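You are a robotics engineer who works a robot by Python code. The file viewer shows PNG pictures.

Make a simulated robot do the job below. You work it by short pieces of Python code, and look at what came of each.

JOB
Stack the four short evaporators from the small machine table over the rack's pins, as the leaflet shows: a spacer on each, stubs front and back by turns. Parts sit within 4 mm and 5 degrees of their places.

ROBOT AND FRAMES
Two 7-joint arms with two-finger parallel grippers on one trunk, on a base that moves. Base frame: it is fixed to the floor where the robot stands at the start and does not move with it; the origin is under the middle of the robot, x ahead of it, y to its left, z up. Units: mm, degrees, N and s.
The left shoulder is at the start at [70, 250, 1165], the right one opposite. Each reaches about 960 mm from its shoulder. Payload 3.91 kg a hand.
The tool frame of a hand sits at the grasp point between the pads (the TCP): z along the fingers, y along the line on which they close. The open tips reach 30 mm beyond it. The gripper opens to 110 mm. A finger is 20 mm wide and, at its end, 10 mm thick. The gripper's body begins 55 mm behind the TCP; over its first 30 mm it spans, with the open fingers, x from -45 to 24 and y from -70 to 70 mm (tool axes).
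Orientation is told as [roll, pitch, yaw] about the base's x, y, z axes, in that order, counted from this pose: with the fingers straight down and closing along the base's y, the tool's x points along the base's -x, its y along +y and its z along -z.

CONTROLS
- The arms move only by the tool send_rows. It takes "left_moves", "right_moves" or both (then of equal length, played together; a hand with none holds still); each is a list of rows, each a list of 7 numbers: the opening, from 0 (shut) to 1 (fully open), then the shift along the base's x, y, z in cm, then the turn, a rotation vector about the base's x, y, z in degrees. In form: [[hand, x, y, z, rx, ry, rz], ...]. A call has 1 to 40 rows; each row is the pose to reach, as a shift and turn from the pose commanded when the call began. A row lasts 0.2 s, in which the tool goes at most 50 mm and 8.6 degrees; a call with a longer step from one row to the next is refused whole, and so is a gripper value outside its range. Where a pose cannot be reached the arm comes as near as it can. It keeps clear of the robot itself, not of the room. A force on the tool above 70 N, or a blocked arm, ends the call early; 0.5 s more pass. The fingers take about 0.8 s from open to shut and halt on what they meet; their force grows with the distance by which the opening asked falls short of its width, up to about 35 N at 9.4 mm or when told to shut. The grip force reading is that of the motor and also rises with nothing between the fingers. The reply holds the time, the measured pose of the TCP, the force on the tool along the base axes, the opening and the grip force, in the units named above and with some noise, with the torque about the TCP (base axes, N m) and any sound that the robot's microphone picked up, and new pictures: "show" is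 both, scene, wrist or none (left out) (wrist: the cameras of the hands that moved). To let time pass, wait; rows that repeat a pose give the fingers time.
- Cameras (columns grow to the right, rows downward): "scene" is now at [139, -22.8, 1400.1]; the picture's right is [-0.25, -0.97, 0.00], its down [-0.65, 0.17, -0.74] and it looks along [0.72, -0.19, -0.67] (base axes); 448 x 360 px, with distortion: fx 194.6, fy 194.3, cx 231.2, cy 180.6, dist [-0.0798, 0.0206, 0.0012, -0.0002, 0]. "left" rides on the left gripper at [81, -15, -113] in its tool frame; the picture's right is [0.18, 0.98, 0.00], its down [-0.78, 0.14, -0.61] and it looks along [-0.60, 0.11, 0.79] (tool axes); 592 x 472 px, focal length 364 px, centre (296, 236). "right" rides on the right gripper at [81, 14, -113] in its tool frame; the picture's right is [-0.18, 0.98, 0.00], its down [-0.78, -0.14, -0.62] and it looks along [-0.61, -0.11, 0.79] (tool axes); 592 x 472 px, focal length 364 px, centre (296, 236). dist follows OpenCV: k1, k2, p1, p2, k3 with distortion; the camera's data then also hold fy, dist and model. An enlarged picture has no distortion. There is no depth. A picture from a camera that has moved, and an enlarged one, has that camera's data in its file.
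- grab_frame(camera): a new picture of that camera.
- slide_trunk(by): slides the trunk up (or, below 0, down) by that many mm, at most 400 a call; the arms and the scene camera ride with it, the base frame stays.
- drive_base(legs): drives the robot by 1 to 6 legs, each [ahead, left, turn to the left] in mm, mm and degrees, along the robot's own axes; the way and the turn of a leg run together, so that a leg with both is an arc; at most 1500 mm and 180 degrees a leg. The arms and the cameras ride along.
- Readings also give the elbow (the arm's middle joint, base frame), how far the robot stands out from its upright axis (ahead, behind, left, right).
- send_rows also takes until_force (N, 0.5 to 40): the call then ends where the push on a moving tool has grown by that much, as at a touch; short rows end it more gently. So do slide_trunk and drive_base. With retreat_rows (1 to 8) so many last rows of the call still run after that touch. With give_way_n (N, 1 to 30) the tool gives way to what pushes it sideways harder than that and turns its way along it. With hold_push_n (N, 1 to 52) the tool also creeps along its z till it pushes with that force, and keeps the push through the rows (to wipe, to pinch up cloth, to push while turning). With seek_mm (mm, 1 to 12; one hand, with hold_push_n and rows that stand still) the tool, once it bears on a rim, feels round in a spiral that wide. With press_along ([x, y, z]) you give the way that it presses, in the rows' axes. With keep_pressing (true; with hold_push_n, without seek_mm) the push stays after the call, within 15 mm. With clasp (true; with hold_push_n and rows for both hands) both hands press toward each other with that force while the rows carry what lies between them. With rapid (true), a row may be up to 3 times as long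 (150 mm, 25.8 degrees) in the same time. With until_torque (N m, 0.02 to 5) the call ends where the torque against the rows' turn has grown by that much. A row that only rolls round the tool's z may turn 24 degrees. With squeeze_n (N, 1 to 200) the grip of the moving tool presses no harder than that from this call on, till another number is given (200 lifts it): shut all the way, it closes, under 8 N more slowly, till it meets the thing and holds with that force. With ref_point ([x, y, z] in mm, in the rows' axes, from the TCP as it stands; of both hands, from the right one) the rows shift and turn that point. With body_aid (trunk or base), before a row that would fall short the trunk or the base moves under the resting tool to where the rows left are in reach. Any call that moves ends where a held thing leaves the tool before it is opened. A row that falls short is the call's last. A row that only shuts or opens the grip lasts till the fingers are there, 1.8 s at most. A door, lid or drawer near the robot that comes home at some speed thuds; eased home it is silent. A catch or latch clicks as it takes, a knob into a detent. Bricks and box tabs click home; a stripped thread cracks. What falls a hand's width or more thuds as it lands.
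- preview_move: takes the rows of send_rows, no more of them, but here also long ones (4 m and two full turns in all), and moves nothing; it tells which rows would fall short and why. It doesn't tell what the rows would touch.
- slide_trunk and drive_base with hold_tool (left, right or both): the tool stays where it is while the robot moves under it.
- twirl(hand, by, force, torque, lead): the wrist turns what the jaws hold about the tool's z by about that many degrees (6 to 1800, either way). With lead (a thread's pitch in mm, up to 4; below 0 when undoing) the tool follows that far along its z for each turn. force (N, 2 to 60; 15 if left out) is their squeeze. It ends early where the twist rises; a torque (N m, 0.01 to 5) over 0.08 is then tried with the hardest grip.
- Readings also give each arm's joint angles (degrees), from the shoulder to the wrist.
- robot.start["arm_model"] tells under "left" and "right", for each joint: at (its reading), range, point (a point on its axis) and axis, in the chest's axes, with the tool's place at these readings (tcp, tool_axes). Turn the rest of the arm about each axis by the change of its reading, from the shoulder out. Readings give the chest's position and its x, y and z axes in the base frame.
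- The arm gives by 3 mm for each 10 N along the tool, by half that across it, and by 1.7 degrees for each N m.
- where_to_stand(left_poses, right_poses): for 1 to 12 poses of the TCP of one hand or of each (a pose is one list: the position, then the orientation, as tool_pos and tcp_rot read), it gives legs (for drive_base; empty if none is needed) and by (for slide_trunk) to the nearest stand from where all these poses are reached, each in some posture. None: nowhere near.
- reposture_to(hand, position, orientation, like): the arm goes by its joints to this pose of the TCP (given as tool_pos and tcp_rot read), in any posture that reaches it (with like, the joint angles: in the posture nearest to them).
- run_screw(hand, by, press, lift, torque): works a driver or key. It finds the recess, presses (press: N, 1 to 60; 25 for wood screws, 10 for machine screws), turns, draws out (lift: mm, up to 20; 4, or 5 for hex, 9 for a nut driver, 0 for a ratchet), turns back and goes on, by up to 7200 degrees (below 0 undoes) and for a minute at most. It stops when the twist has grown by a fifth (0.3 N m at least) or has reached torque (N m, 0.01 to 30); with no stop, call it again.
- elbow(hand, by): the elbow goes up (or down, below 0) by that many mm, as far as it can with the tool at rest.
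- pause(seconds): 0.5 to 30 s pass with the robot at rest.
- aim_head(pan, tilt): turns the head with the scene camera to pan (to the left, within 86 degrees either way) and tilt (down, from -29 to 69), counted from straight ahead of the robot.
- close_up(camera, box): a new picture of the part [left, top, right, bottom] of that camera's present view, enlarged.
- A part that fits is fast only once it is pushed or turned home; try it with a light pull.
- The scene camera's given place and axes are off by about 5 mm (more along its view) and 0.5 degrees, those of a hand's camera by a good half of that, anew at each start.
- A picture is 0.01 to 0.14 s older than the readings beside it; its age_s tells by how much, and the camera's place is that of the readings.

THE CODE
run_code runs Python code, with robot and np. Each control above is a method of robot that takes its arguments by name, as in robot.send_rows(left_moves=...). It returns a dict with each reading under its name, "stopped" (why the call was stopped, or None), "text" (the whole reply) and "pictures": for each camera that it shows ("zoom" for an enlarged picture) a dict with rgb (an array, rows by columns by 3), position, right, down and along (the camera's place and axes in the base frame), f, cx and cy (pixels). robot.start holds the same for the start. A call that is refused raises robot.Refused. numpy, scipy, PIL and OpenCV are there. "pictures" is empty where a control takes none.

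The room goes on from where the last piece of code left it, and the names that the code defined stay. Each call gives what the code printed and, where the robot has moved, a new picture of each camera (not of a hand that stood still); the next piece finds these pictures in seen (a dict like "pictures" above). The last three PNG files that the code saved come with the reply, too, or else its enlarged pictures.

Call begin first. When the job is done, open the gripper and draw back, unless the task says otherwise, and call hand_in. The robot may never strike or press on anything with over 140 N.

Request:
begin()

```text
The code runs in /workdir/runs/start0.
t: 0.0
left_tool_pos: [612.7, 111.5, 1256.0]
left_tcp_rot: [0.0, -0.1, 0.2]
left_wrist_force: [-0.3, 0.2, -1.0]
left_ft_torque: [-0.03, 0.02, 0.0]
left_width: 110.4
left_gripper_force: 0.0
left_joint angles: [108.7, 23.4, -75.2, 78.1, -76.6, 114.6, -120.1]
left_elbow: [423.0, 388.2, 1294.1]
right_tool_pos: [437.9, -245.4, 1201.2]
right_tcp_rot: [-0.1, 0.1, 0.1]
right_wrist_force: [-0.2, -0.6, -0.2]
right_ft_torque: [0.01, -0.01, -0.01]
right_width: 109.9
right_gripper_force: 0.0
right_joint angles: [102.3, 52.4, -65.7, 118.6, -65.4, 115.2, -106.6]
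right_elbow: [320.8, -555.6, 1225.2]
trunk travel left (down, up): [-600.0, 340.0]
robot x, y, heading: [0.5, -0.9, -0.0]
stands out: [668.0, 290.0, 472.0, 636.0]
chest position: [4.2, 0.4, 1163.7]
chest axes: [[1.0, 0.0, -0.004], [0.0, 1.0, 0.0007], [0.004, -0.0007, 1.0]]
head pan, tilt: [-14.7, 42.0]
at 0 s; pictures: scene, right, left
```

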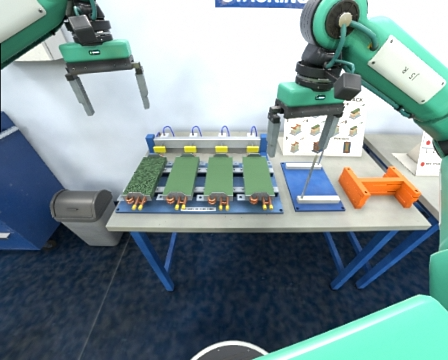

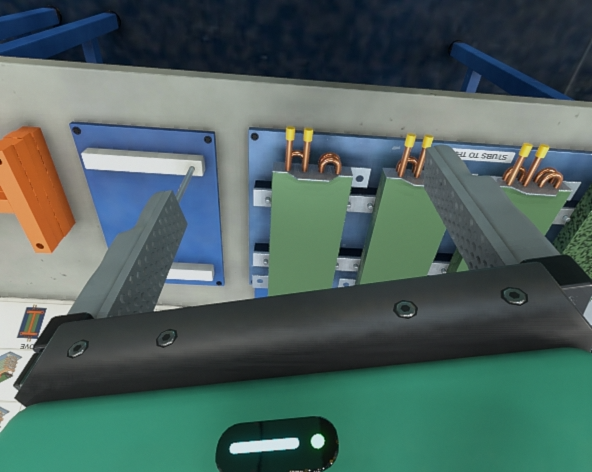

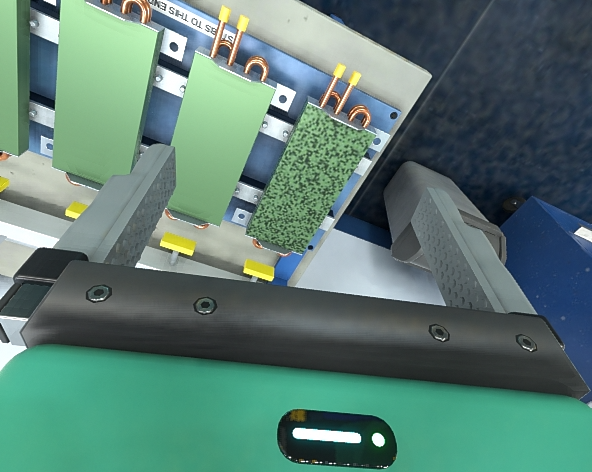

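```python
import numpy as np
print(robot.start.keys())
for k,v in robot.start.items():
    if k not in ('pictures',): print(k, v)
for k,v in robot.start['pictures'].items(): print(k,{a:b for a,b in v.items() if a!='rgb'})
r=robot.close_up(camera='scene', box=[270,85,375,165])
r2=robot.close_up(camera='scene', box=[270,145,430,225])
r3=robot.close_up(camera='scene', box=[105,115,290,230])
print(r['text'])
```

```text
dict_keys(['stopped', 'text', 't', 'left_tool_pos', 'left_tcp_rot', 'left_wrist_force', 'left_ft_torque', 'left_width', 'left_gripper_force', 'left_joint angles', 'left_elbow', 'right_tool_pos', 'right_tcp_rot', 'right_wrist_force', 'right_ft_torque', 'right_width', 'right_gripper_force', 'right_joint angles', 'right_elbow', 'trunk travel left (down, up)', 'robot x, y, heading', 'stands out', 'chest position', 'chest axes', 'head pan, tilt', 'pictures', 'arm_model'])
stopped None
text t: 0.0
left_tool_pos: [612.7, 111.5, 1256.0]
left_tcp_rot: [0.0, -0.1, 0.2]
left_wrist_force: [-0.3, 0.2, -1.0]
left_ft_torque: [-0.03, 0.02, 0.0]
left_width: 110.4
left_gripper_force: 0.0
left_joint angles: [108.7, 23.4, -75.2, 78.1, -76.6, 114.6, -120.1]
left_elbow: [423.0, 388.2, 1294.1]
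right_tool_pos: [437.9, -245.4, 1201.2]
right_tcp_rot: [-0.1, 0.1, 0.1]
right_wrist_force: [-0.2, -0.6, -0.2]
right_ft_torque: [0.01, -0.01, -0.01]
right_width: 109.9
right_gripper_force: 0.0
right_joint angles: [102.3, 52.4, -65.7, 118.6, -65.4, 115.2, -106.6]
right_elbow: [320.8, -555.6, 1225.2]
trunk travel left (down, up): [-600.0, 340.0]
robot x, y, heading: [0.5, -0.9, -0.0]
stands out: [668.0, 290.0, 472.0, 636.0]
chest position: [4.2, 0.4, 1163.7]
chest axes: [[1.0, 0.0, -0.004], [0.0, 1.0, 0.0007], [0.004, -0.0007, 1.0]]
head pan, tilt: [-14.7, 42.0]
t 0.0
left_tool_pos [612.7, 111.5, 1256.0]
left_tcp_rot [0.0, -0.1, 0.2]
left_wrist_force [-0.3, 0.2, -1.0]
left_ft_torque [-0.03, 0.02, 0.0]
left_width 110.4
left_gripper_force 0.0
left_joint angles [108.7, 23.4, -75.2, 78.1, -76.6, 114.6, -120.1]
left_elbow [423.0, 388.2, 1294.1]
right_tool_pos [437.9, -245.4, 1201.2]
right_tcp_rot [-0.1, 0.1, 0.1]
right_wrist_force [-0.2, -0.6, -0.2]
right_ft_torque [0.01, -0.01, -0.01]
right_width 109.9
right_gripper_force 0.0
right_joint angles [102.3, 52.4, -65.7, 118.6, -65.4, 115.2, -106.6]
right_elbow [320.8, -555.6, 1225.2]
trunk travel left (down, up) [-600.0, 340.0]
robot x, y, heading [0.5, -0.9, -0.0]
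stands out [668.0, 290.0, 472.0, 636.0]
chest position [4.2, 0.4, 1163.7]
chest axes [[1.0, 0.0, -0.004], [0.0, 1.0, 0.0007], [0.004, -0.0007, 1.0]]
head pan, tilt [-14.7, 42.0]
arm_model {'left': {'at': [108.73, 23.43, -75.23, 78.07, -76.62, 114.61, -120.11], 'range': [[-66.0, 170.0], [-23.0, 147.0], [-147.0, 147.0], [2.0, 144.0], [-164.0, 164.0], [-115.0, 115.0], [-172.0, 172.0]], 'point': [[65.4, 175.2, 0.5], [65.4, 250.8, 0.4], [169.5, 298.5, 36.2], [418.1, 392.2, 126.9], [487.7, 310.6, 180.9], [601.9, 112.9, 286.7], [602.3, 112.9, 231.7]], 'axis': [[0.0, -1.0, 0.0007], [-0.3249, 0.0006, 0.9458], [-0.8678, -0.3978, -0.2978], [0.41, -0.2345, -0.8814], [-0.4541, 0.7856, -0.4202], [0.8644, 0.5027, 0.0058], [-0.0071, 0.0007, 1.0]], 'slides': [False, False, False, False, False, False, False], 'tcp': [603.3, 112.8, 96.7], 'tool_axes': [[-1.0, -0.0012, -0.0071], [-0.0012, 1.0, -0.0007], [0.0071, -0.0007, -1.0]]}, 'right': {'at': [102.25, 52.4, -65.68, 118.61, -65.36, 115.16, -106.58], 'range': [[-66.0, 170.0], [-23.0, 147.0], [-147.0, 147.0], [2.0, 144.0], [-164.0, 164.0], [-115.0, 115.0], [-172.0, 172.0]], 'point': [[65.4, -173.6, 0.7], [65.4, -249.2, 0.8], [136.9, -344.3, 16.7], [316.0, -555.0, 64.9], [362.6, -460.8, 123.0], [426.8, -242.5, 230.3], [427.2, -242.5, 175.3]], 'axis': [[0.0, -1.0, 0.0007], [0.2161, -0.0007, -0.9764], [0.5958, -0.7922, 0.1324], [-0.5155, -0.2508, 0.8194], [0.2554, 0.8678, 0.4263], [-0.9584, 0.2854, -0.0069], [0.0069, -0.0008, -1.0]], 'slides': [False, False, False, False, False, False, False], 'tcp': [428.2, -242.6, 40.3], 'tool_axes': [[-1.0, 0.0, -0.0069], [0.0, 1.0, -0.0008], [0.0069, -0.0008, -1.0]]}}
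scene {'position': array([ 139. ,  -22.8, 1400.1]), 'right': array([-2.535e-01, -9.673e-01,  4.000e-04]), 'down': array([-0.6502,  0.1701, -0.7404]), 'along': array([ 0.7162, -0.1879, -0.6721]), 'f': 194.6, 'cx': 231.2, 'cy': 180.6, 'fy': 194.3, 'dist': array([-0.0798,  0.0206,  0.0012, -0.0002,  0.    ]), 'model': 'radial', 'age_s': 0.026}
right {'position': array([ 354.3, -229.4, 1314.4]), 'right': array([ 0.1765,  0.9843, -0.    ]), 'down': array([ 0.7777, -0.1394,  0.6129]), 'along': array([ 0.6033, -0.1082, -0.7901]), 'f': 363.5, 'cx': 296.0, 'cy': 236.0, 'age_s': 0.035}
left {'position': array([ 533.7,   97.2, 1369.9]), 'right': array([-0.1809,  0.9835,  0.0011]), 'down': array([0.7759, 0.142 , 0.6147]), 'along': array([ 0.6043,  0.1121, -0.7888]), 'f': 363.5, 'cx': 296.0, 'cy': 236.0, 'age_s': 0.025}
3.95 times; it has an f, cx and cy of its own
at 0 s; pictures: 002_zoom.png, 003_zoom.png, 004_zoom.png
```

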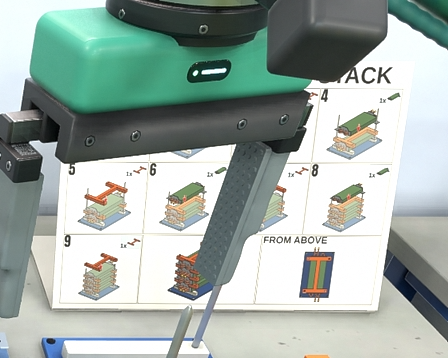

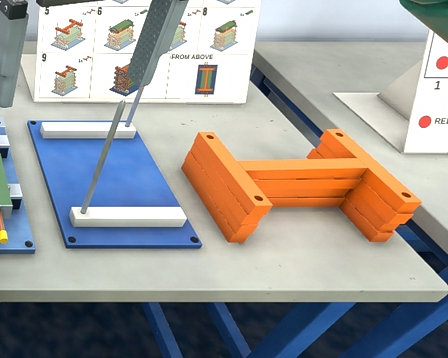

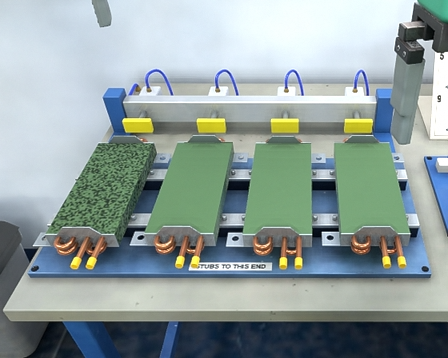

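```python
import cv2, json
from PIL import Image
from scipy.spatial.transform import Rotation as Rot
R0=np.array([[-1,0,0],[0,1,0],[0,0,-1.]])
def rpy2R(rpy): return Rot.from_euler('xyz',rpy,degrees=True).as_matrix()
state={}
def upd(r):
    for k,v in r.items():
        if k not in('pictures','text'): state[k]=v
    return r
upd(robot.start)
def brief(r,h='right'):
    print('t',r.get('t'),'stop',r.get('stopped'),'pos',r.get(h+'_tool_pos'),'rot',r.get(h+'_tcp_rot'),'F',r.get(h+'_wrist_force'),'T',r.get(h+'_ft_torque'),'w',r.get(h+'_width'),'gf',r.get(h+'_gripper_force'))
rows=[[1,-0*i/8,-20*i/8,10*i/8,0,0,0] for i in range(1,9)]
print(robot.preview_move(right_moves=rows)['text'])
r=upd(robot.send_rows(right_moves=rows)); print(r['text'])
r=robot.aim_head(pan=-30,tilt=30); upd(r)
```

```text
every row is in reach
t: 2.9
left_tool_pos: [612.6, 111.0, 1256.1]
left_tcp_rot: [0.1, 0.0, 0.2]
left_wrist_force: [0.0, 0.3, 0.2]
left_ft_torque: [-0.02, 0.0, 0.01]
left_width: 110.4
left_gripper_force: 0.1
left_joint angles: [108.7, 23.4, -75.3, 77.9, -76.6, 114.7, -120.2]
left_elbow: [423.0, 388.2, 1294.1]
right_tool_pos: [434.9, -442.6, 1301.0]
right_tcp_rot: [0.0, 0.1, 0.1]
right_wrist_force: [0.5, -0.1, -0.1]
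right_ft_torque: [0.06, 0.0, -0.01]
right_width: 109.9
right_gripper_force: 0.1
right_joint angles: [157.6, 66.2, -122.4, 100.4, -59.5, 115.7, -146.4]
right_elbow: [147.0, -608.4, 1325.0]
right joints allow a turn about the tool's z of: [320.0, -20.0]
trunk travel left (down, up): [-600.0, 340.0]
robot x, y, heading: [0.5, -0.9, -0.0]
stands out: [669.0, 290.0, 471.0, 691.0]
chest position: [3.7, -0.1, 1163.3]
chest axes: [[1.0, 0.0, -0.0035], [0.0, 1.0, 0.0011], [0.0035, -0.0011, 1.0]]
head pan, tilt: [-14.7, 42.0]
at 4 s; pictures: scene, right
```

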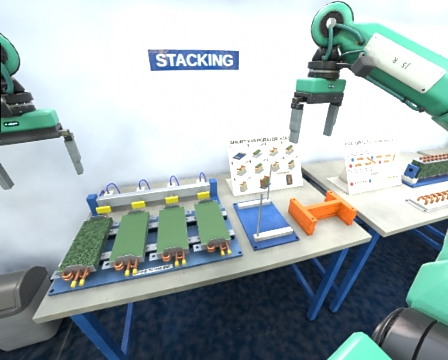

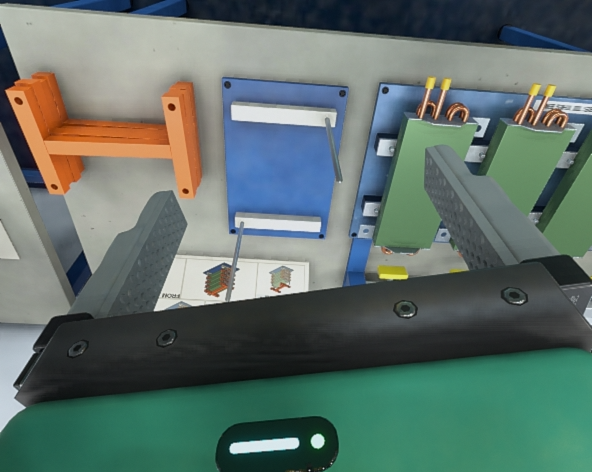

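```python
r=robot.close_up(camera='scene', box=[224,132,308,200])
r=robot.close_up(camera='scene', box=[338,132,412,200])
r=robot.close_up(camera='scene', box=[225,180,365,260])
```

```text
at 4 s; pictures: 009_zoom.png, 010_zoom.png, 011_zoom.png
```

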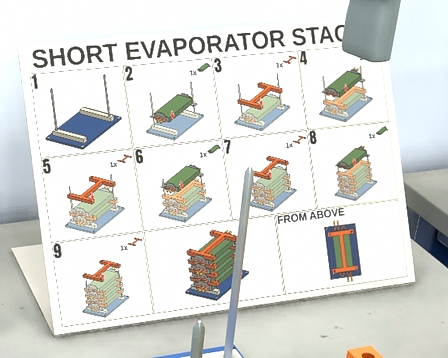

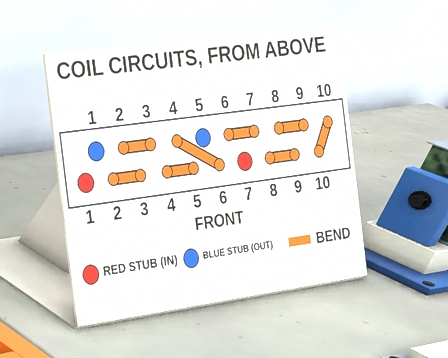

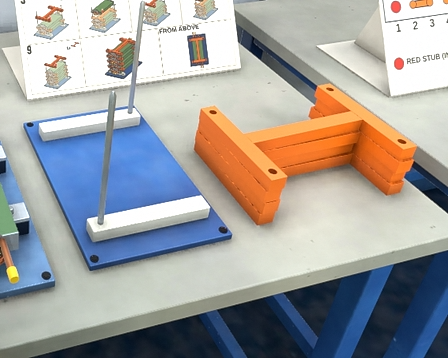

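```python
import os
print(os.listdir('.'))
def ray(p,u,v):
    if 'dist' in p and p.get('dist') is not None:
        K=np.array([[p['f'],0,p['cx']],[0,p.get('fy',p['f']),p['cy']],[0,0,1.]])
        x,y=cv2.undistortPoints(np.array([[[u,v]]],float),K,np.array(p['dist'],float))[0,0]
    else:
        x=(u-p['cx'])/p['f']; y=(v-p['cy'])/p.get('fy',p['f'])
    d=np.array(p['along'])+x*np.array(p['right'])+y*np.array(p['down'])
    return np.array(p['position'],float), d/np.linalg.norm(d)
def proj(p,X):
    X=np.atleast_2d(np.array(X,float))-np.array(p['position'])
    c=np.stack([X@p['right'],X@p['down'],X@p['along']],1)
    if 'dist' in p and p.get('dist') is not None:
        K=np.array([[p['f'],0,p['cx']],[0,p.get('fy',p['f']),p['cy']],[0,0,1.]])
        return cv2.projectPoints(c,np.zeros(3),np.zeros(3),K,np.array(p['dist'],float))[0][:,0]
    return np.stack([p['cx']+p['f']*c[:,0]/c[:,2],p['cy']+p.get('fy',p['f'])*c[:,1]/c[:,2]],1)
def onz(p,u,v,z):
    o,d=ray(p,u,v); return o+d*(z-o[2])/d[2]
def tri(obs):
    A=np.zeros((3,3));b=np.zeros(3);rs=[]
    for p,u,v in obs:
        o,d=ray(p,u,v);M=np.eye(3)-np.outer(d,d);A+=M;b+=M@o;rs.append((o,M))
    X=np.linalg.solve(A,b)
    return X.round(1),[round(float(np.linalg.norm(M@(X-o))),1) for o,M in rs]
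np.set_printoptions(suppress=True,precision=2,linewidth=160)
S0=robot.start['pictures']['scene'];Ra=robot.start['pictures']['right'];La=robot.start['pictures']['left']
Rb=seen['right'];S1=seen['scene']
print({a:b for a,b in Rb.items() if a!='rgb'})
print('rack bolt near-left',tri([(Ra,208,140),(Rb,342,93)]))
print('rack bolt near-right',tri([(Ra,77,131),(Rb,228,88)]))
print('pin near base',tri([(Ra,191,170),(Rb,328,121)]))
print('machine bolt',tri([(Ra,255,136),(Rb,385,90)]))
print('stub',tri([(Ra,291,134),(Rb,430,83)]))
print('spacer hole',tri([(Ra,39,244),(Rb,183,192)]))
```

```text
['now.json', '.link', '.new', '.mark', '.shown', 'printed.txt', 'pics']
{'position': array([ 353.1, -428.2, 1415.7]), 'right': array([0.18, 0.98, 0.  ]), 'down': array([ 0.78, -0.14,  0.61]), 'along': array([ 0.6 , -0.11, -0.79]), 'f': 363.5, 'cx': 296.0, 'cy': 236.0, 'age_s': 0.029}
rack bolt near-left (array([ 535.7, -387.5,  828.5]), [0.1, 0.1])
rack bolt near-right (array([ 493.7, -560.9,  829.7]), [2.8, 2.8])
pin near base (array([ 563.9, -415.5,  857.6]), [1.2, 1.2])
machine bolt (array([ 542.6, -321.1,  828.1]), [0.8, 0.8])
stub (array([ 528.8, -266.9,  876.7]), [0.4, 0.4])
spacer hole (array([ 626.4, -668.9,  892.1]), [2.2, 2.2])
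at 4 s; pictures: none, as the robot has not moved
```

```python
print('leaflet BL',onz(Rb,310,262,822),onz(S1,232.5,195.5,822),'BR',onz(S1,303,185,822))
print('table edge',onz(Rb,3,5,822),onz(Rb,590,55,822),onz(S0,107,228,822),onz(S0,430,226,822))
def pose(h='right'):
    return np.array(state[h+'_tool_pos'],float), rpy2R(state[h+'_tcp_rot'])
def mkrows(p0,Q0,p1,Q1,g,step=30,astep=6,g0=None,ease=True):
    d=np.array(p1,float)-p0; rv=Rot.from_matrix(Q1@Q0.T).as_rotvec(degrees=True)
    n=max(1,int(np.ceil(max(np.linalg.norm(d)/step,np.linalg.norm(rv)/astep))))
    if ease and n>=3:
        n2=min(40,n+2); w=np.ones(n2); w[0]=w[-1]=0.5
        s=np.cumsum(w)/w.sum()
    else: s=np.arange(1,n+1)/n
    return [[float(g)]+[float(x) for x in d*k/10]+[float(x) for x in rv*k] for k in s]
grip={'right':1.0,'left':1.0}
def goto(p1,rpy,h='right',g=None,step=30,astep=6,preview=False,**kw):
    p0,Q0=pose(h); Q1=rpy2R(rpy) if np.shape(rpy)==(3,) else np.array(rpy)
    if g is None: g=grip[h]
    rows=mkrows(p0,Q0,p1,Q1,g,step,astep)
    if preview: return robot.preview_move(**{h+'_moves':rows})['text']
    grip[h]=g
    r=upd(robot.send_rows(**{h+'_moves':rows},**kw)); brief(r,h)
    return r
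print(goto([620,-520,1150],[0,-35,-14],preview=True))
```

```text
leaflet BL [ 883.84 -492.17  822.  ] [ 884.11 -487.43  822.  ] BR [ 769.25 -905.68  822.  ]
table edge [ 336.75 -836.88  822.  ] [548.65 -17.23 822.  ] [623.54 309.61 822.  ] [ 325.67 -837.12  822.  ]
every row is in reach
at 4 s; pictures: scene
```

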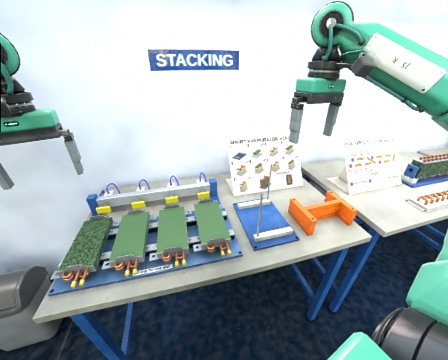

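```python
CAMR=np.array([81,14,-113.])
Q=rpy2R([0,-38,-6]); cam=np.array([480,-610,1270.])
p=cam-Q@R0@CAMR; print(p)
print(goto(p,Q,preview=True))
r=goto(p,Q,show='wrist')
```

```text
[ 611.2  -637.87 1230.82]
every row is in reach
t 6.9 stop None pos [613.1, -638.8, 1232.3] rot [0.0, -37.8, -5.9] F [1.2, 0.0, 0.0] T [0.0, 0.03, -0.03] w 109.9 gf 0.0
at 7 s; pictures: scene, right
```

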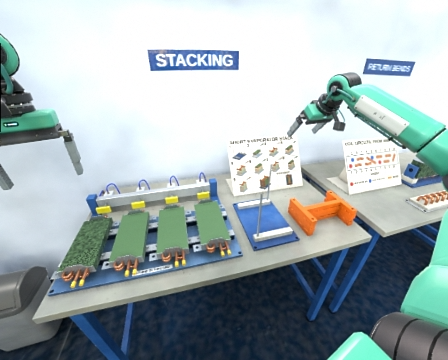

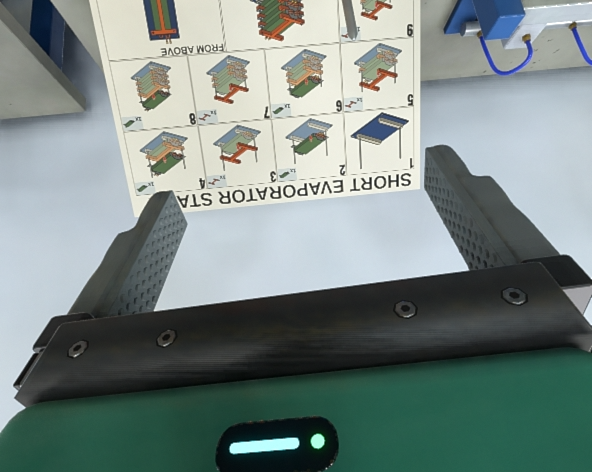

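```python
def zoom(box,cam='right'):
    r=robot.close_up(camera=cam,box=[int(round(b)) for b in box]); return r['pictures']['zoom']
def save(name,ims,rot=False,cols=2):
    ims=[i['rgb'] if isinstance(i,dict) else i for i in ims]
    if rot: ims=[i[::-1,::-1] for i in ims]
    H=max(i.shape[0] for i in ims);W=max(i.shape[1] for i in ims)
    cols=min(cols,len(ims)); rws=(len(ims)+cols-1)//cols
    o=np.zeros((H*rws,W*cols,3),np.uint8)
    for k,i in enumerate(ims): o[(k//cols)*H:(k//cols)*H+i.shape[0],(k%cols)*W:(k%cols)*W+i.shape[1]]=i
    Image.fromarray(o).save(name)
z=[zoom([330,95,430,175]),zoom([260,100,360,180]),zoom([190,108,290,188]),zoom([115,115,215,195])]
save('a.png',z,rot=True)
z=[zoom([330,25,430,105]),zoom([255,33,355,113]),zoom([180,40,280,120]),zoom([105,48,205,128])]
save('b.png',z,rot=True)
Q=rpy2R([0,-26,-6]); p=cam-Q@R0@CAMR
r=goto(p,Q,show='wrist')
```

```text
t 7.8 stop None pos [599.7, -636.2, 1202.5] rot [0.0, -26.1, -6.0] F [0.5, 0.5, 0.1] T [0.0, -0.03, -0.03] w 109.9 gf 0.0
at 8 s; pictures: scene, right, a.png, b.png
```

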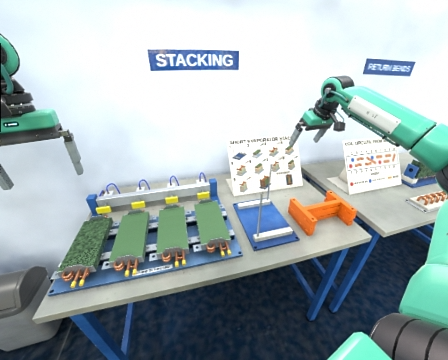

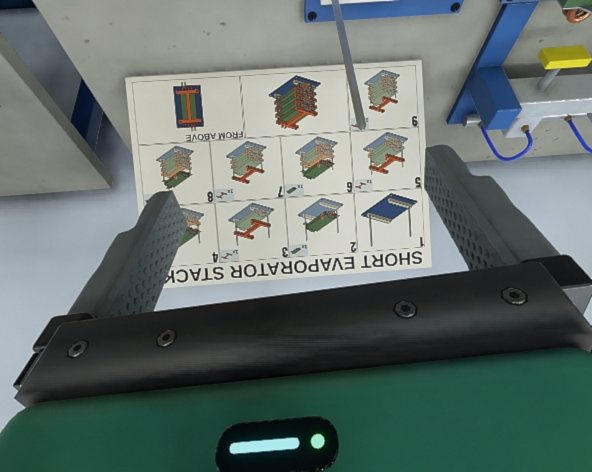

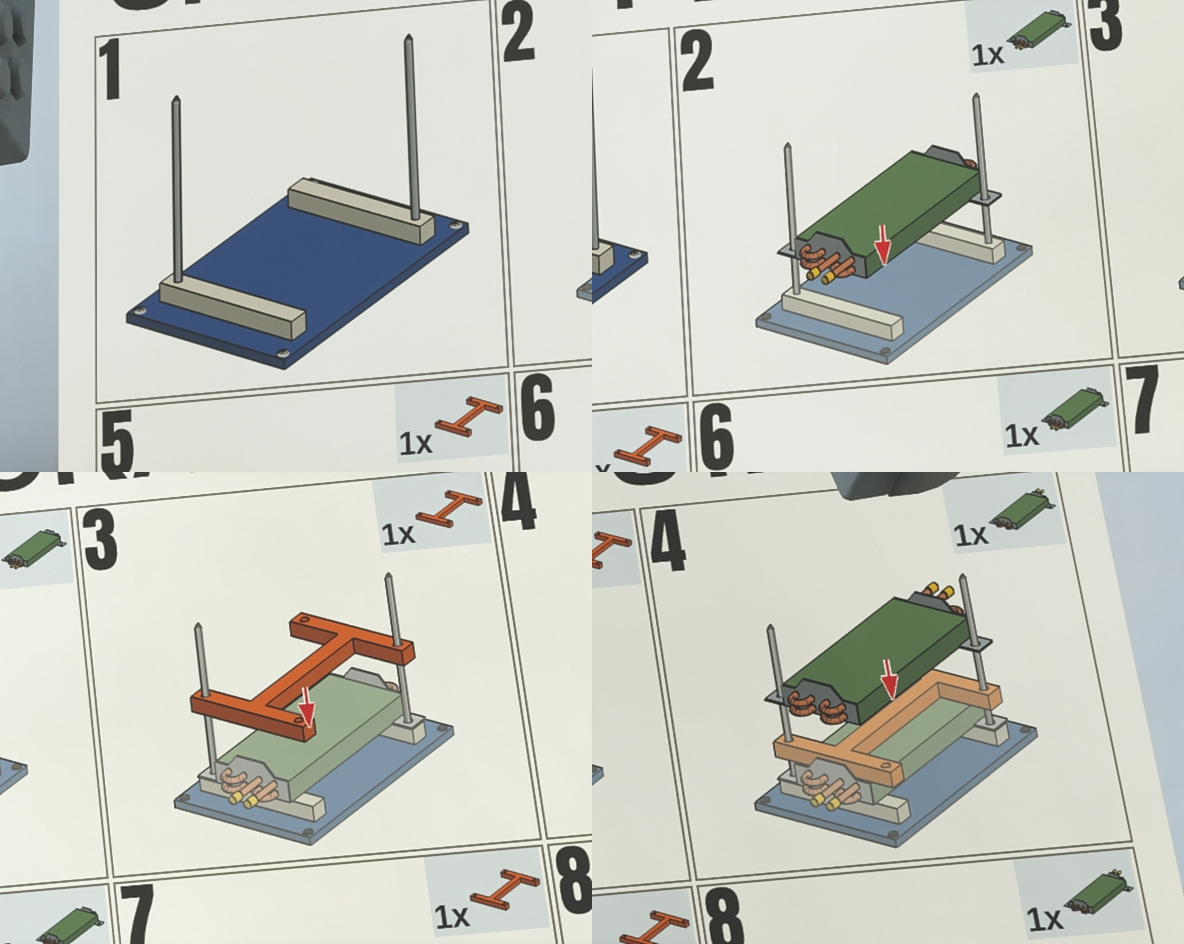

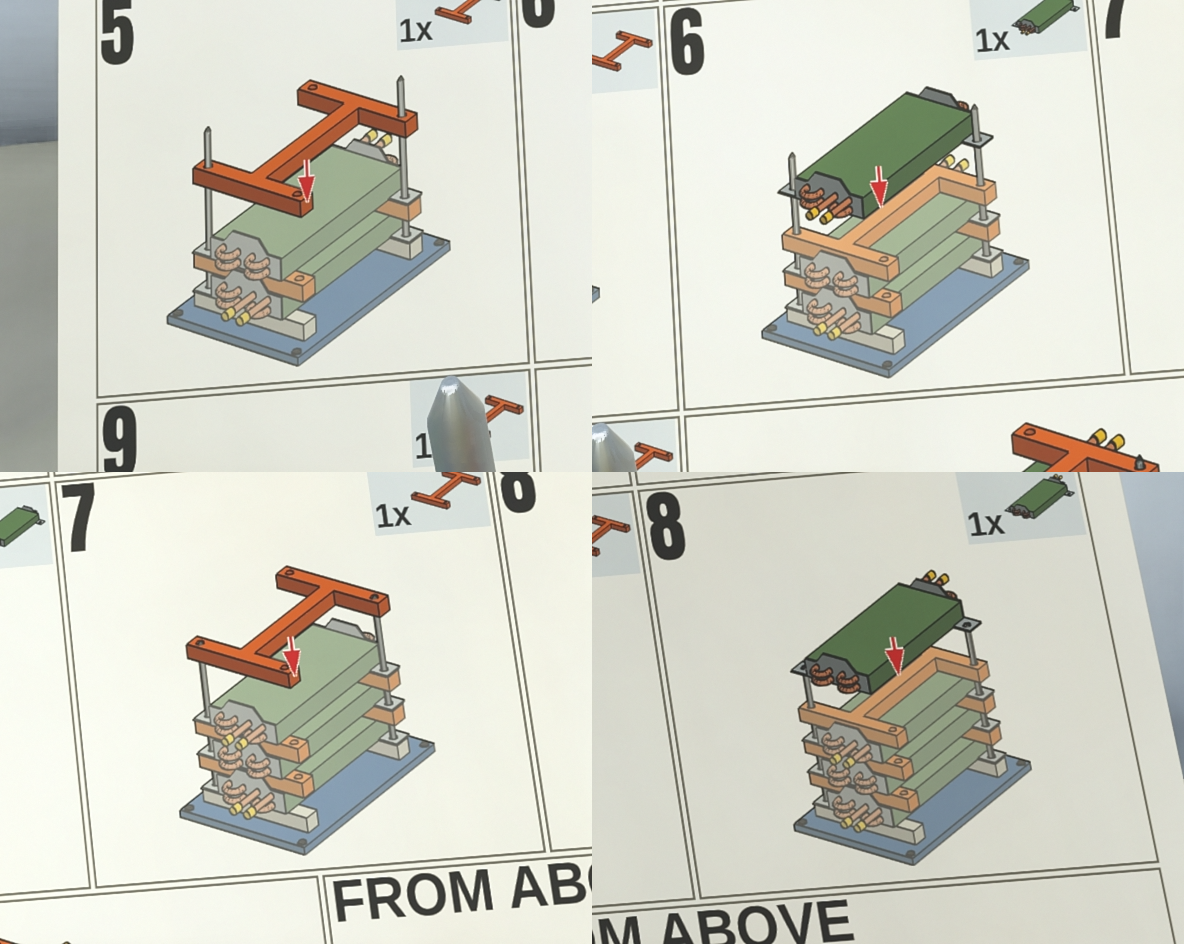

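```python
Rc=seen['right']
z=[zoom([340,55,430,127]),zoom([250,62,340,134]),zoom([145,70,245,150])]
save('a.png',z,rot=True)
zs=zoom([225,150,300,255],'scene')
save('b.png',[zs])
```

```text
at 8 s; pictures: a.png, b.png
```

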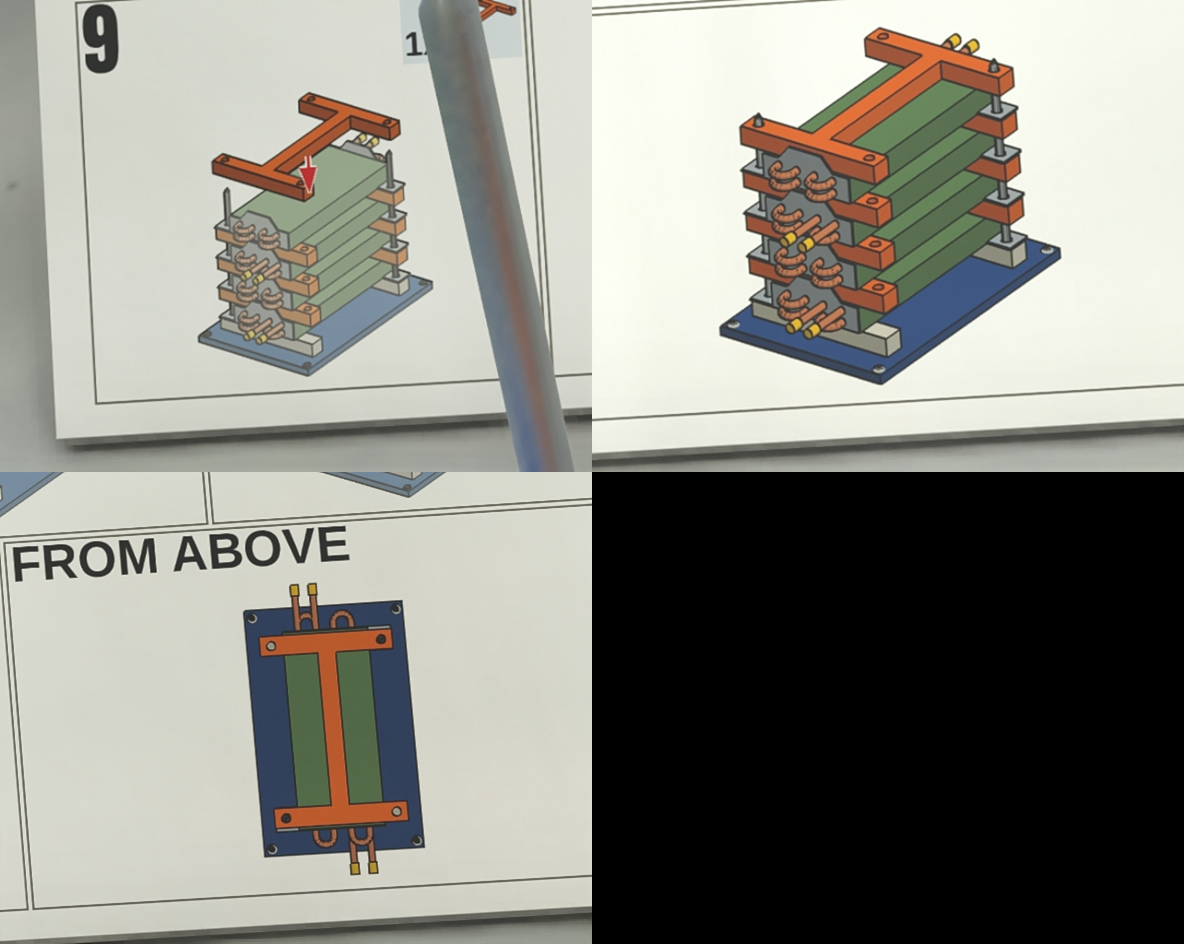

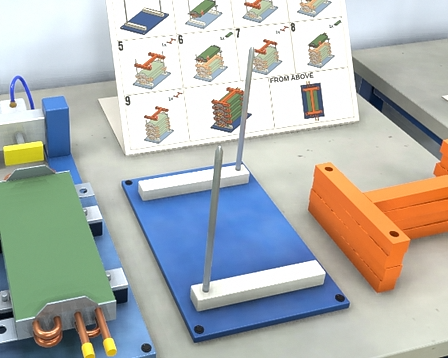

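```python
print('far pin tip',tri([(zs,251,47),(Rc,361,129)]))
print('near pin tip',tri([(zs,219,145),(Rb,340,182)]))
print('far pin base',tri([(zs,238.5,170),(Rb,242,223)]))
print('near pin base',tri([(zs,207,291),(Rb,328,121)]))
r=goto([450,-380,1200],[0,0,0])
print(r['text'])
```

```text
far pin tip (array([ 733.1, -600.1, 1047. ]), [0.4, 0.4])
near pin tip (array([ 564.5, -415.3, 1049.6]), [0.6, 0.6])
far pin base (array([ 739.6, -605.7,  841. ]), [2.8, 2.8])
near pin base (array([ 567.3, -416.7,  842.4]), [3.9, 3.9])
t 10.6 stop None pos [449.7, -379.5, 1198.6] rot [-0.4, -0.1, 0.1] F [-1.0, -0.5, -0.4] T [-0.01, 0.0, -0.02] w 109.9 gf 0.0
t: 10.6
left_tool_pos: [612.5, 109.9, 1256.8]
left_tcp_rot: [0.1, 0.0, 0.2]
left_wrist_force: [-0.1, -0.6, -0.6]
left_ft_torque: [-0.01, -0.01, -0.03]
left_width: 110.4
left_gripper_force: 0.1
left_joint angles: [108.9, 23.3, -75.2, 77.7, -76.6, 114.8, -120.3]
left_elbow: [423.9, 390.2, 1290.8]
right_tool_pos: [449.7, -379.5, 1198.6]
right_tcp_rot: [-0.4, -0.1, 0.1]
right_wrist_force: [-1.0, -0.5, -0.4]
right_ft_torque: [-0.01, 0.0, -0.02]
right_width: 109.9
right_gripper_force: 0.0
right_joint angles: [144.0, 67.8, -117.1, 113.5, -63.5, 104.1, -135.8]
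right_elbow: [178.9, -613.8, 1291.8]
right joints allow a turn about the tool's z of: [310.0, -40.0]
trunk travel left (down, up): [-600.0, 340.0]
robot x, y, heading: [0.5, -0.9, -0.0]
stands out: [669.0, 290.0, 471.0, 696.0]
chest position: [4.6, -1.0, 1162.1]
chest axes: [[1.0, 0.0, -0.0037], [0.0001, 1.0, 0.0011], [0.0037, -0.0011, 1.0]]
head pan, tilt: [-29.9, 29.9]
at 11 s; pictures: scene, right
```

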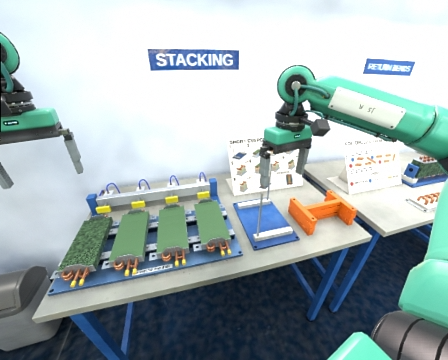

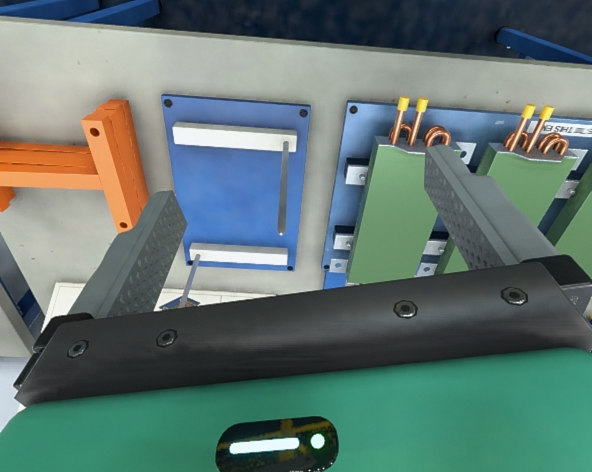

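```python
r=upd(robot.drive_base(legs=[[0,0,-14.5],[130,60,0]])); print(r['text'])
r=upd(robot.aim_head(pan=-15,tilt=45))
```

```text
t: 13.5
left_tool_pos: [759.3, -21.2, 1258.0]
left_tcp_rot: [0.1, 0.1, -14.7]
left_wrist_force: [0.1, -0.1, -0.3]
left_ft_torque: [0.01, -0.01, 0.0]
left_width: 110.4
left_gripper_force: 0.1
left_joint angles: [108.9, 23.3, -75.2, 77.8, -76.5, 114.8, -120.2]
left_elbow: [647.9, 294.8, 1290.2]
right_tool_pos: [476.3, -453.9, 1201.2]
right_tcp_rot: [-0.3, -0.1, -14.7]
right_wrist_force: [-0.8, 0.3, -0.8]
right_ft_torque: [-0.01, -0.03, -0.04]
right_width: 109.9
right_gripper_force: 0.0
right_joint angles: [144.0, 67.9, -117.1, 113.5, -63.5, 104.1, -135.8]
right_elbow: [152.5, -608.7, 1290.7]
trunk travel left (down, up): [-598.0, 342.0]
robot x, y, heading: [138.8, 24.1, -14.6]
stands out: [667.0, 290.0, 471.0, 696.0]
chest position: [140.8, 25.1, 1162.8]
chest axes: [[0.9675, -0.2529, -0.0031], [0.2529, 0.9675, 0.0012], [0.0027, -0.002, 1.0]]
head pan, tilt: [-29.9, 29.9]
at 15 s; pictures: scene, right, left
```

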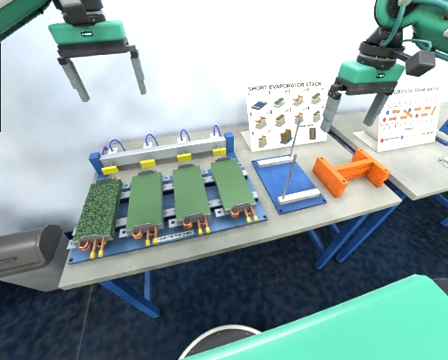

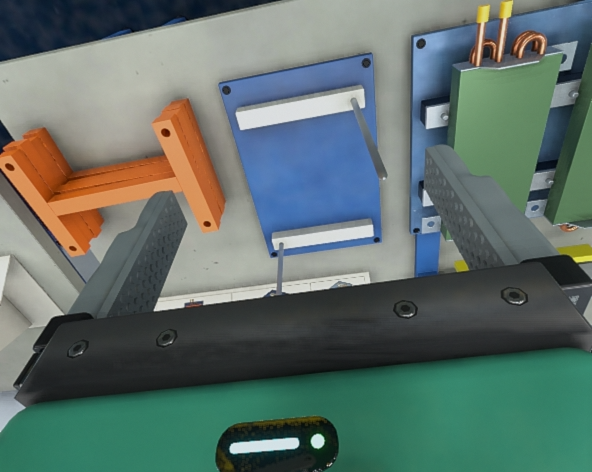

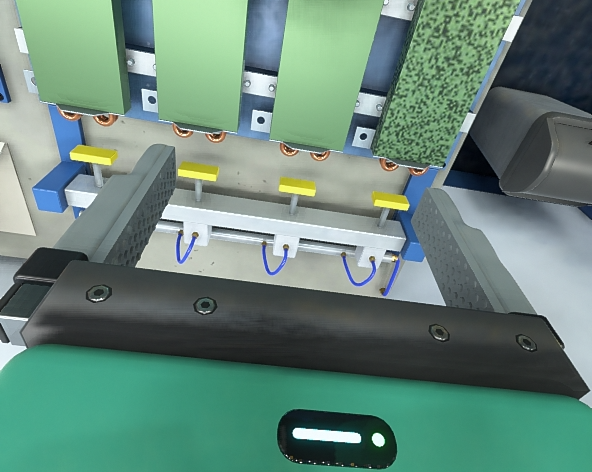

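```python
TY=-14.5
RT=rpy2R([0,0,TY])
def B(u,v,z): return RT@np.array([u,v,z],float)
def Tt(X): return np.array(X,float)@RT
def TQ(yaw=0,pitch=0,roll=0): return RT@rpy2R([roll,pitch,yaw])
print(Tt(pose('left')[0]),Tt(pose('right')[0]))
r=goto(B(600,190,1130),TQ(-10),h='left')
r=goto(B(620,-330,1150),TQ(10),h='right')
```

```text
[ 741.43  170.88 1257.  ] [ 576.33 -319.79 1199.4 ]
t 17.4 stop None pos [626.9, 36.7, 1129.6] rot [0.2, 0.0, -24.4] F [-0.2, 0.3, 0.2] T [0.02, -0.03, 0.0] w 110.4 gf 0.1
t 18.8 stop None pos [515.3, -475.2, 1149.6] rot [0.3, 0.1, -4.3] F [-0.4, 0.2, 0.1] T [0.02, 0.01, 0.0] w 109.9 gf 0.1
at 19 s; pictures: scene, right, left
```

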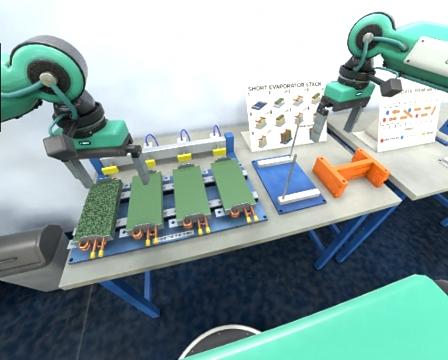

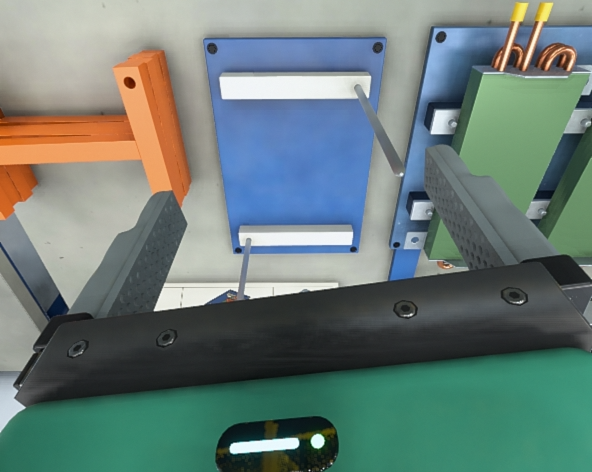

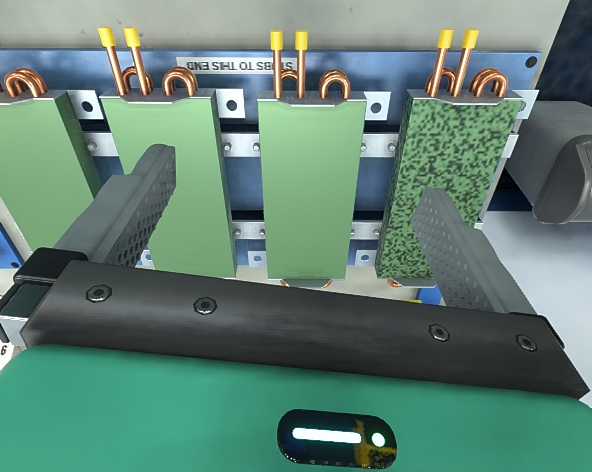

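```python
L1=seen['left'];R1=seen['right']
z=[zoom([200,20,400,180],'left'),zoom([360,20,560,180],'left'),zoom([220,180,420,330],'left'),zoom([10,30,160,190],'scene')]
save('a.png',z)
z=[zoom([300,5,430,150],'scene'),zoom([60,130,270,275],'scene')]
save('b.png',z)
```

```text
at 19 s; pictures: a.png, b.png
```

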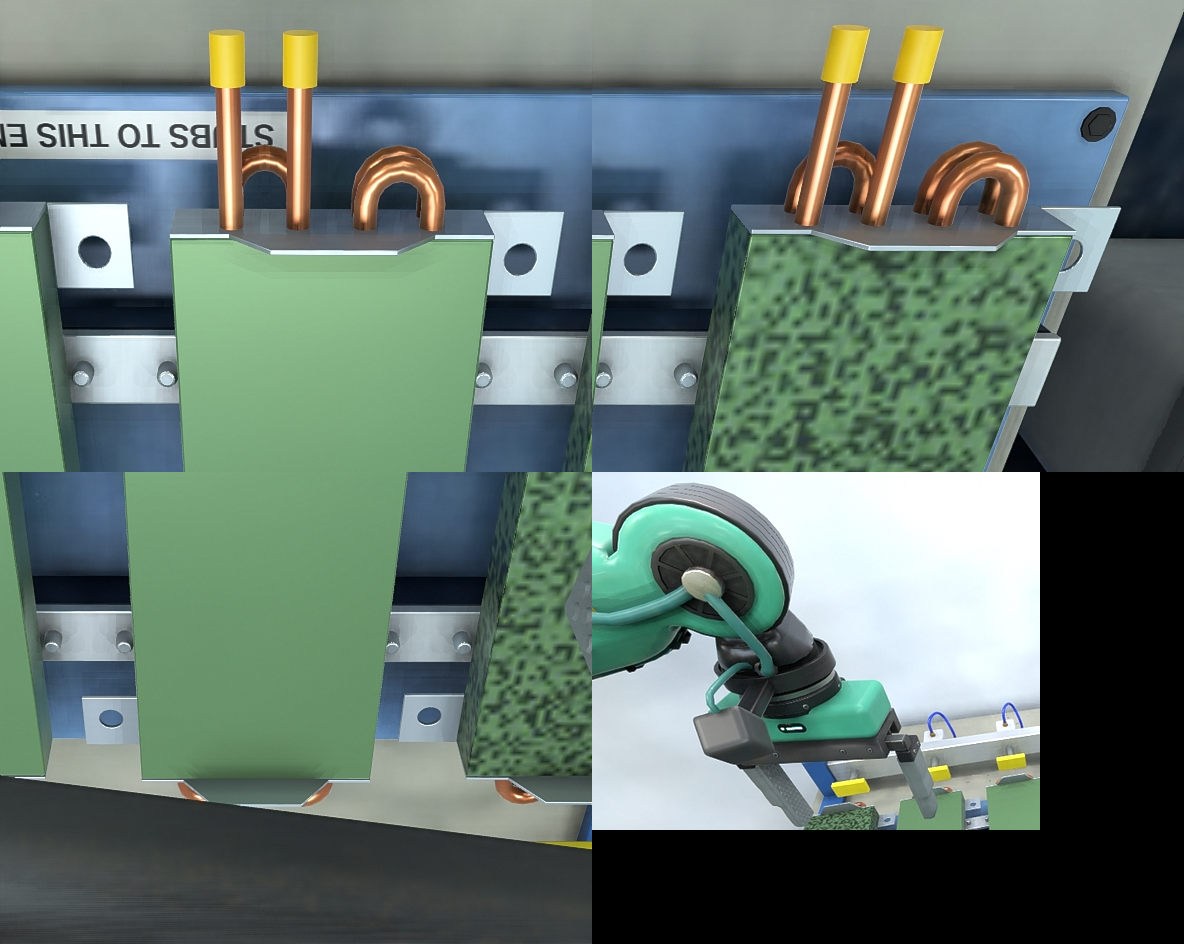

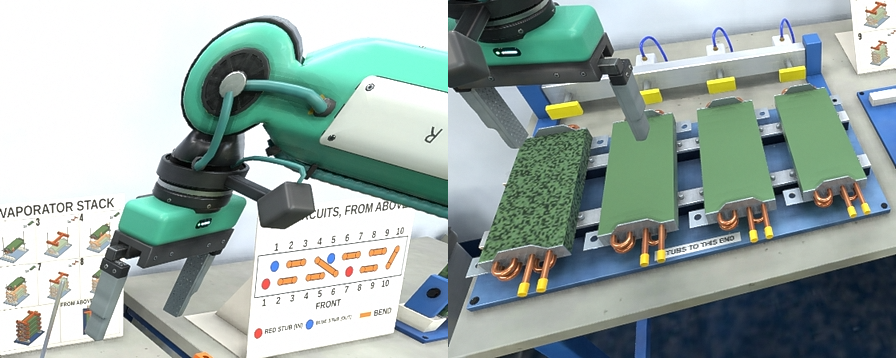

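```python
for i in range(4):
    r=robot.grab_frame(camera='right'); p=r['pictures']['right']
    print([k for k in r.keys()] if i==0 else '', p['position'],np.round(p['along'],4).tolist(),r.get('right_tool_pos'))
for i in range(4):
    r=upd(robot.pause(seconds=0.5)); brief(r)
bolts0=[onz(R1,*uv,830) for uv in [(378,47),(212,48),(353,249),(237,250)]]
print([Tt(b) for b in bolts0])
def zat(X,cam='right',half=25,ref=None):
    if ref is None: ref=robot.grab_frame(camera=cam)['pictures'][cam]
    u,v=proj(ref,X)[0]; H,W=ref['rgb'].shape[:2]
    hw=half*W/H
    u=np.clip(u,hw,W-hw);v=np.clip(v,half,H-half)
    return zoom([u-hw,v-half,u+hw,v+half],cam)
z=[zat(b,half=40) for b in bolts0]
print({a:b for a,b in z[0].items() if a!='rgb'})
print({a:b for a,b in z[1].items() if a!='rgb'})
save('a.png',z)
```

```text
['stopped', 'text', 'taken', 'pictures'] [ 434.1 -453.2 1263.2] [0.5952, -0.1507, -0.7892] None
 [ 434.1 -453.2 1263.2] [0.5952, -0.1507, -0.7892] None
 [ 434.1 -453.2 1263.2] [0.5952, -0.1507, -0.7892] None
 [ 434.1 -453.2 1263.2] [0.5952, -0.1507, -0.7892] None
t 19.3 stop None pos [515.3, -474.9, 1149.9] rot [0.3, 0.1, -4.6] F [-0.3, 0.5, -0.7] T [0.01, 0.0, -0.01] w 109.9 gf 0.0
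t 19.8 stop None pos [515.2, -474.9, 1149.9] rot [0.3, 0.1, -4.6] F [0.5, -0.1, -0.6] T [0.02, -0.02, 0.02] w 109.9 gf 0.1
t 20.3 stop None pos [515.2, -474.9, 1149.9] rot [0.3, 0.1, -4.6] F [0.6, -0.1, -0.3] T [-0.04, 0.02, -0.01] w 109.9 gf 0.0
t 20.9 stop None pos [515.2, -474.9, 1149.9] rot [0.3, 0.1, -4.6] F [-0.1, 0.3, 0.0] T [0.0, -0.03, -0.01] w 109.9 gf 0.1
[array([ 613.7 , -239.25,  830.  ]), array([ 613.9 , -417.87,  830.  ]), array([ 897.1 , -239.79,  830.  ]), array([ 897.59, -420.16,  830.  ])]
{'position': array([ 433.9, -452.7, 1263.4]), 'right': array([0.25, 0.97, 0.01]), 'down': array([ 0.76, -0.2 ,  0.61]), 'along': array([ 0.6 , -0.15, -0.79]), 'f': 2144.9, 'cx': -187.8, 'cy': 1351.1, 'age_s': 0.021}
{'position': array([ 433.9, -452.7, 1263.4]), 'right': array([0.25, 0.97, 0.01]), 'down': array([ 0.76, -0.2 ,  0.61]), 'along': array([ 0.6 , -0.15, -0.79]), 'f': 2144.9, 'cx': 791.6, 'cy': 1345.2, 'age_s': 0.021}
at 21 s; pictures: scene, a.png
```

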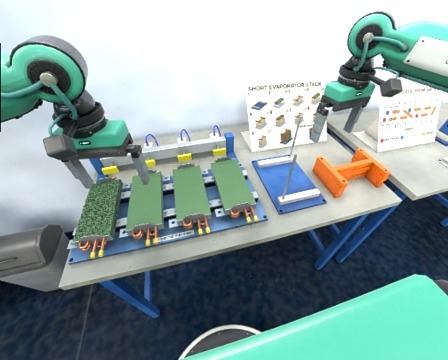

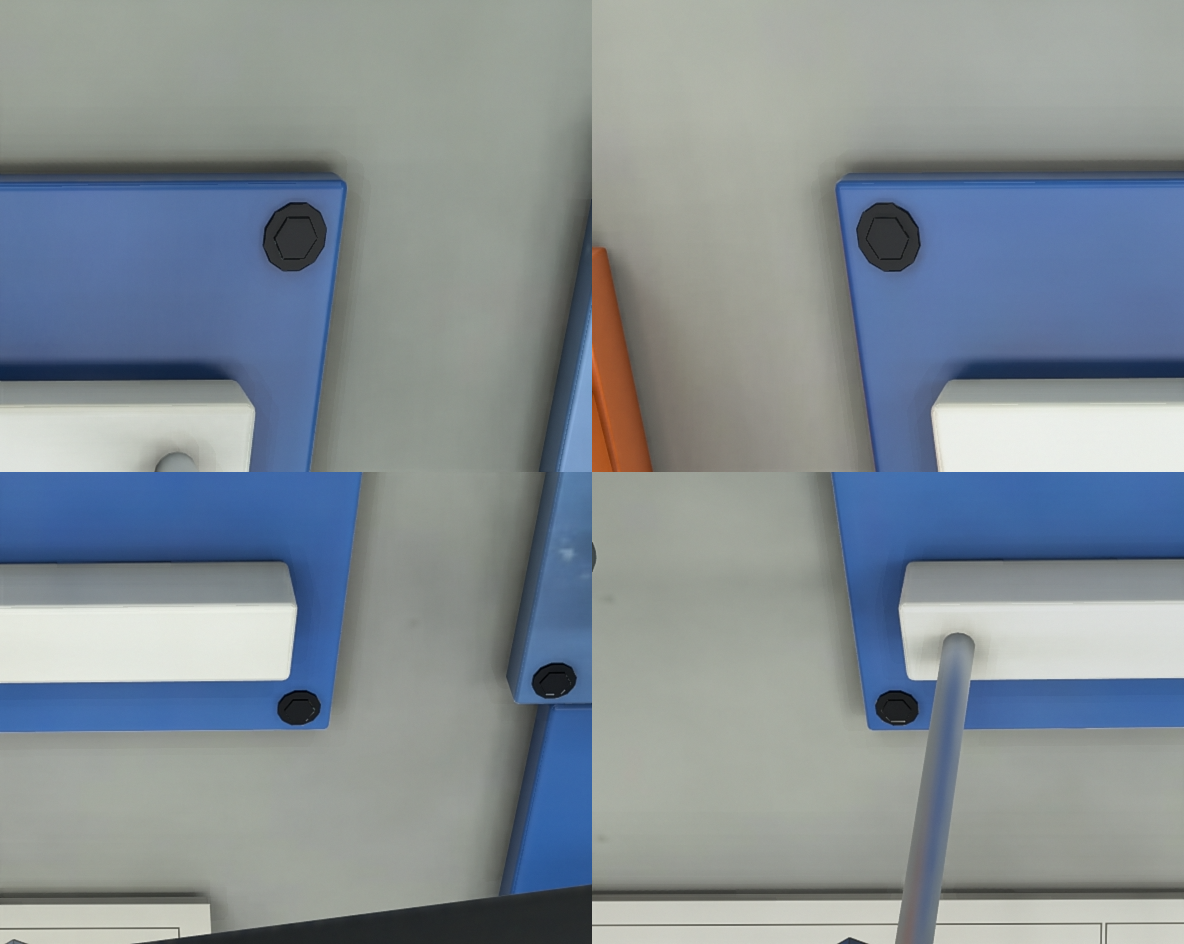

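```python
def meta(p): return {k:v for k,v in p.items() if k!='rgb'}
def blob(z,X,dia,chan=2,thr=None,maxoff=70):
    im=z['rgb'][...,chan].astype(np.float32); im=cv2.GaussianBlur(im,(0,0),1.0)
    u,v=proj(z,X)[0]; dist=np.dot(np.array(X)-z['position'],z['along']); dpx=dia*z['f']/dist
    if thr is None: thr=95
    m=(im<thr).astype(np.uint8); m=cv2.morphologyEx(m,cv2.MORPH_CLOSE,np.ones((3,3),np.uint8))
    cs,_=cv2.findContours(m,cv2.RETR_EXTERNAL,cv2.CHAIN_APPROX_NONE); best=None
    for c in cs:
        if len(c)<20: continue
        (x,y),(a,b),an=cv2.fitEllipse(c); A=cv2.contourArea(c)
        if not(0.7*dpx<max(a,b)<1.4*dpx) or abs(A/(np.pi*a*b/4)-1)>0.05 or min(a,b)<0.35*max(a,b): continue
        if cv2.contourArea(cv2.convexHull(c))>1.06*A: continue
        d=np.hypot(x-u,y-v)
        if d<maxoff and (best is None or d<best[0]): best=(d,x+.5,y+.5,max(a,b)/dpx)
    return best
marks={'r0':bolts0[0],'r1':bolts0[1],'r2':bolts0[2],'r3':bolts0[3],'m0':onz(R1,441,36,830),'m1':onz(R1,396,245,830),'m2':onz(L1,531,62,830)}
obs=[]
def visible(ref,X,cam):
    u,v=proj(ref,X)[0]
    if np.dot(np.array(X)-ref['position'],ref['along'])<50: return False
    return 8<u<584 and 8<v<320
def collect(cam='right',tag=None):
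    upd(robot.pause(seconds=0.6))
    ref=robot.grab_frame(camera=cam)['pictures'][cam]; out=[]
    for k,X in marks.items():
        if not visible(ref,X,cam): continue
        z=zat(X,cam,40,ref); b=blob(z,X,11.5)
        if b: obs.append((cam,k,meta(z),b[1],b[2],tag)); out.append((k,round(b[0],1),round(b[3],2)))
    print(tag,out)
collect('right','a')
for i,(P,Q) in enumerate([(B(690,-330,1150),TQ(0,12)),(B(750,-200,1150),TQ(-80)),(B(860,-260,1150),TQ(-130)),(B(890,-300,1150),TQ(-170))]):
    print(goto(P,Q,preview=True))
```

```text
a [('r0', np.float64(3.2), np.float64(1.13)), ('r1', np.float64(1.8), np.float64(1.12)), ('r2', np.float64(1.8), np.float64(0.99)), ('r3', np.float64(7.4), np.float64(0.98)), ('m0', np.float64(5.9), np.float64(1.18)), ('m1', np.float64(3.7), np.float64(1.01))]
every row is in reach
every row is in reach
every row is in reach
every row is in reach
at 21 s; pictures: scene, 067_zoom.png, 068_zoom.png, 069_zoom.png
```

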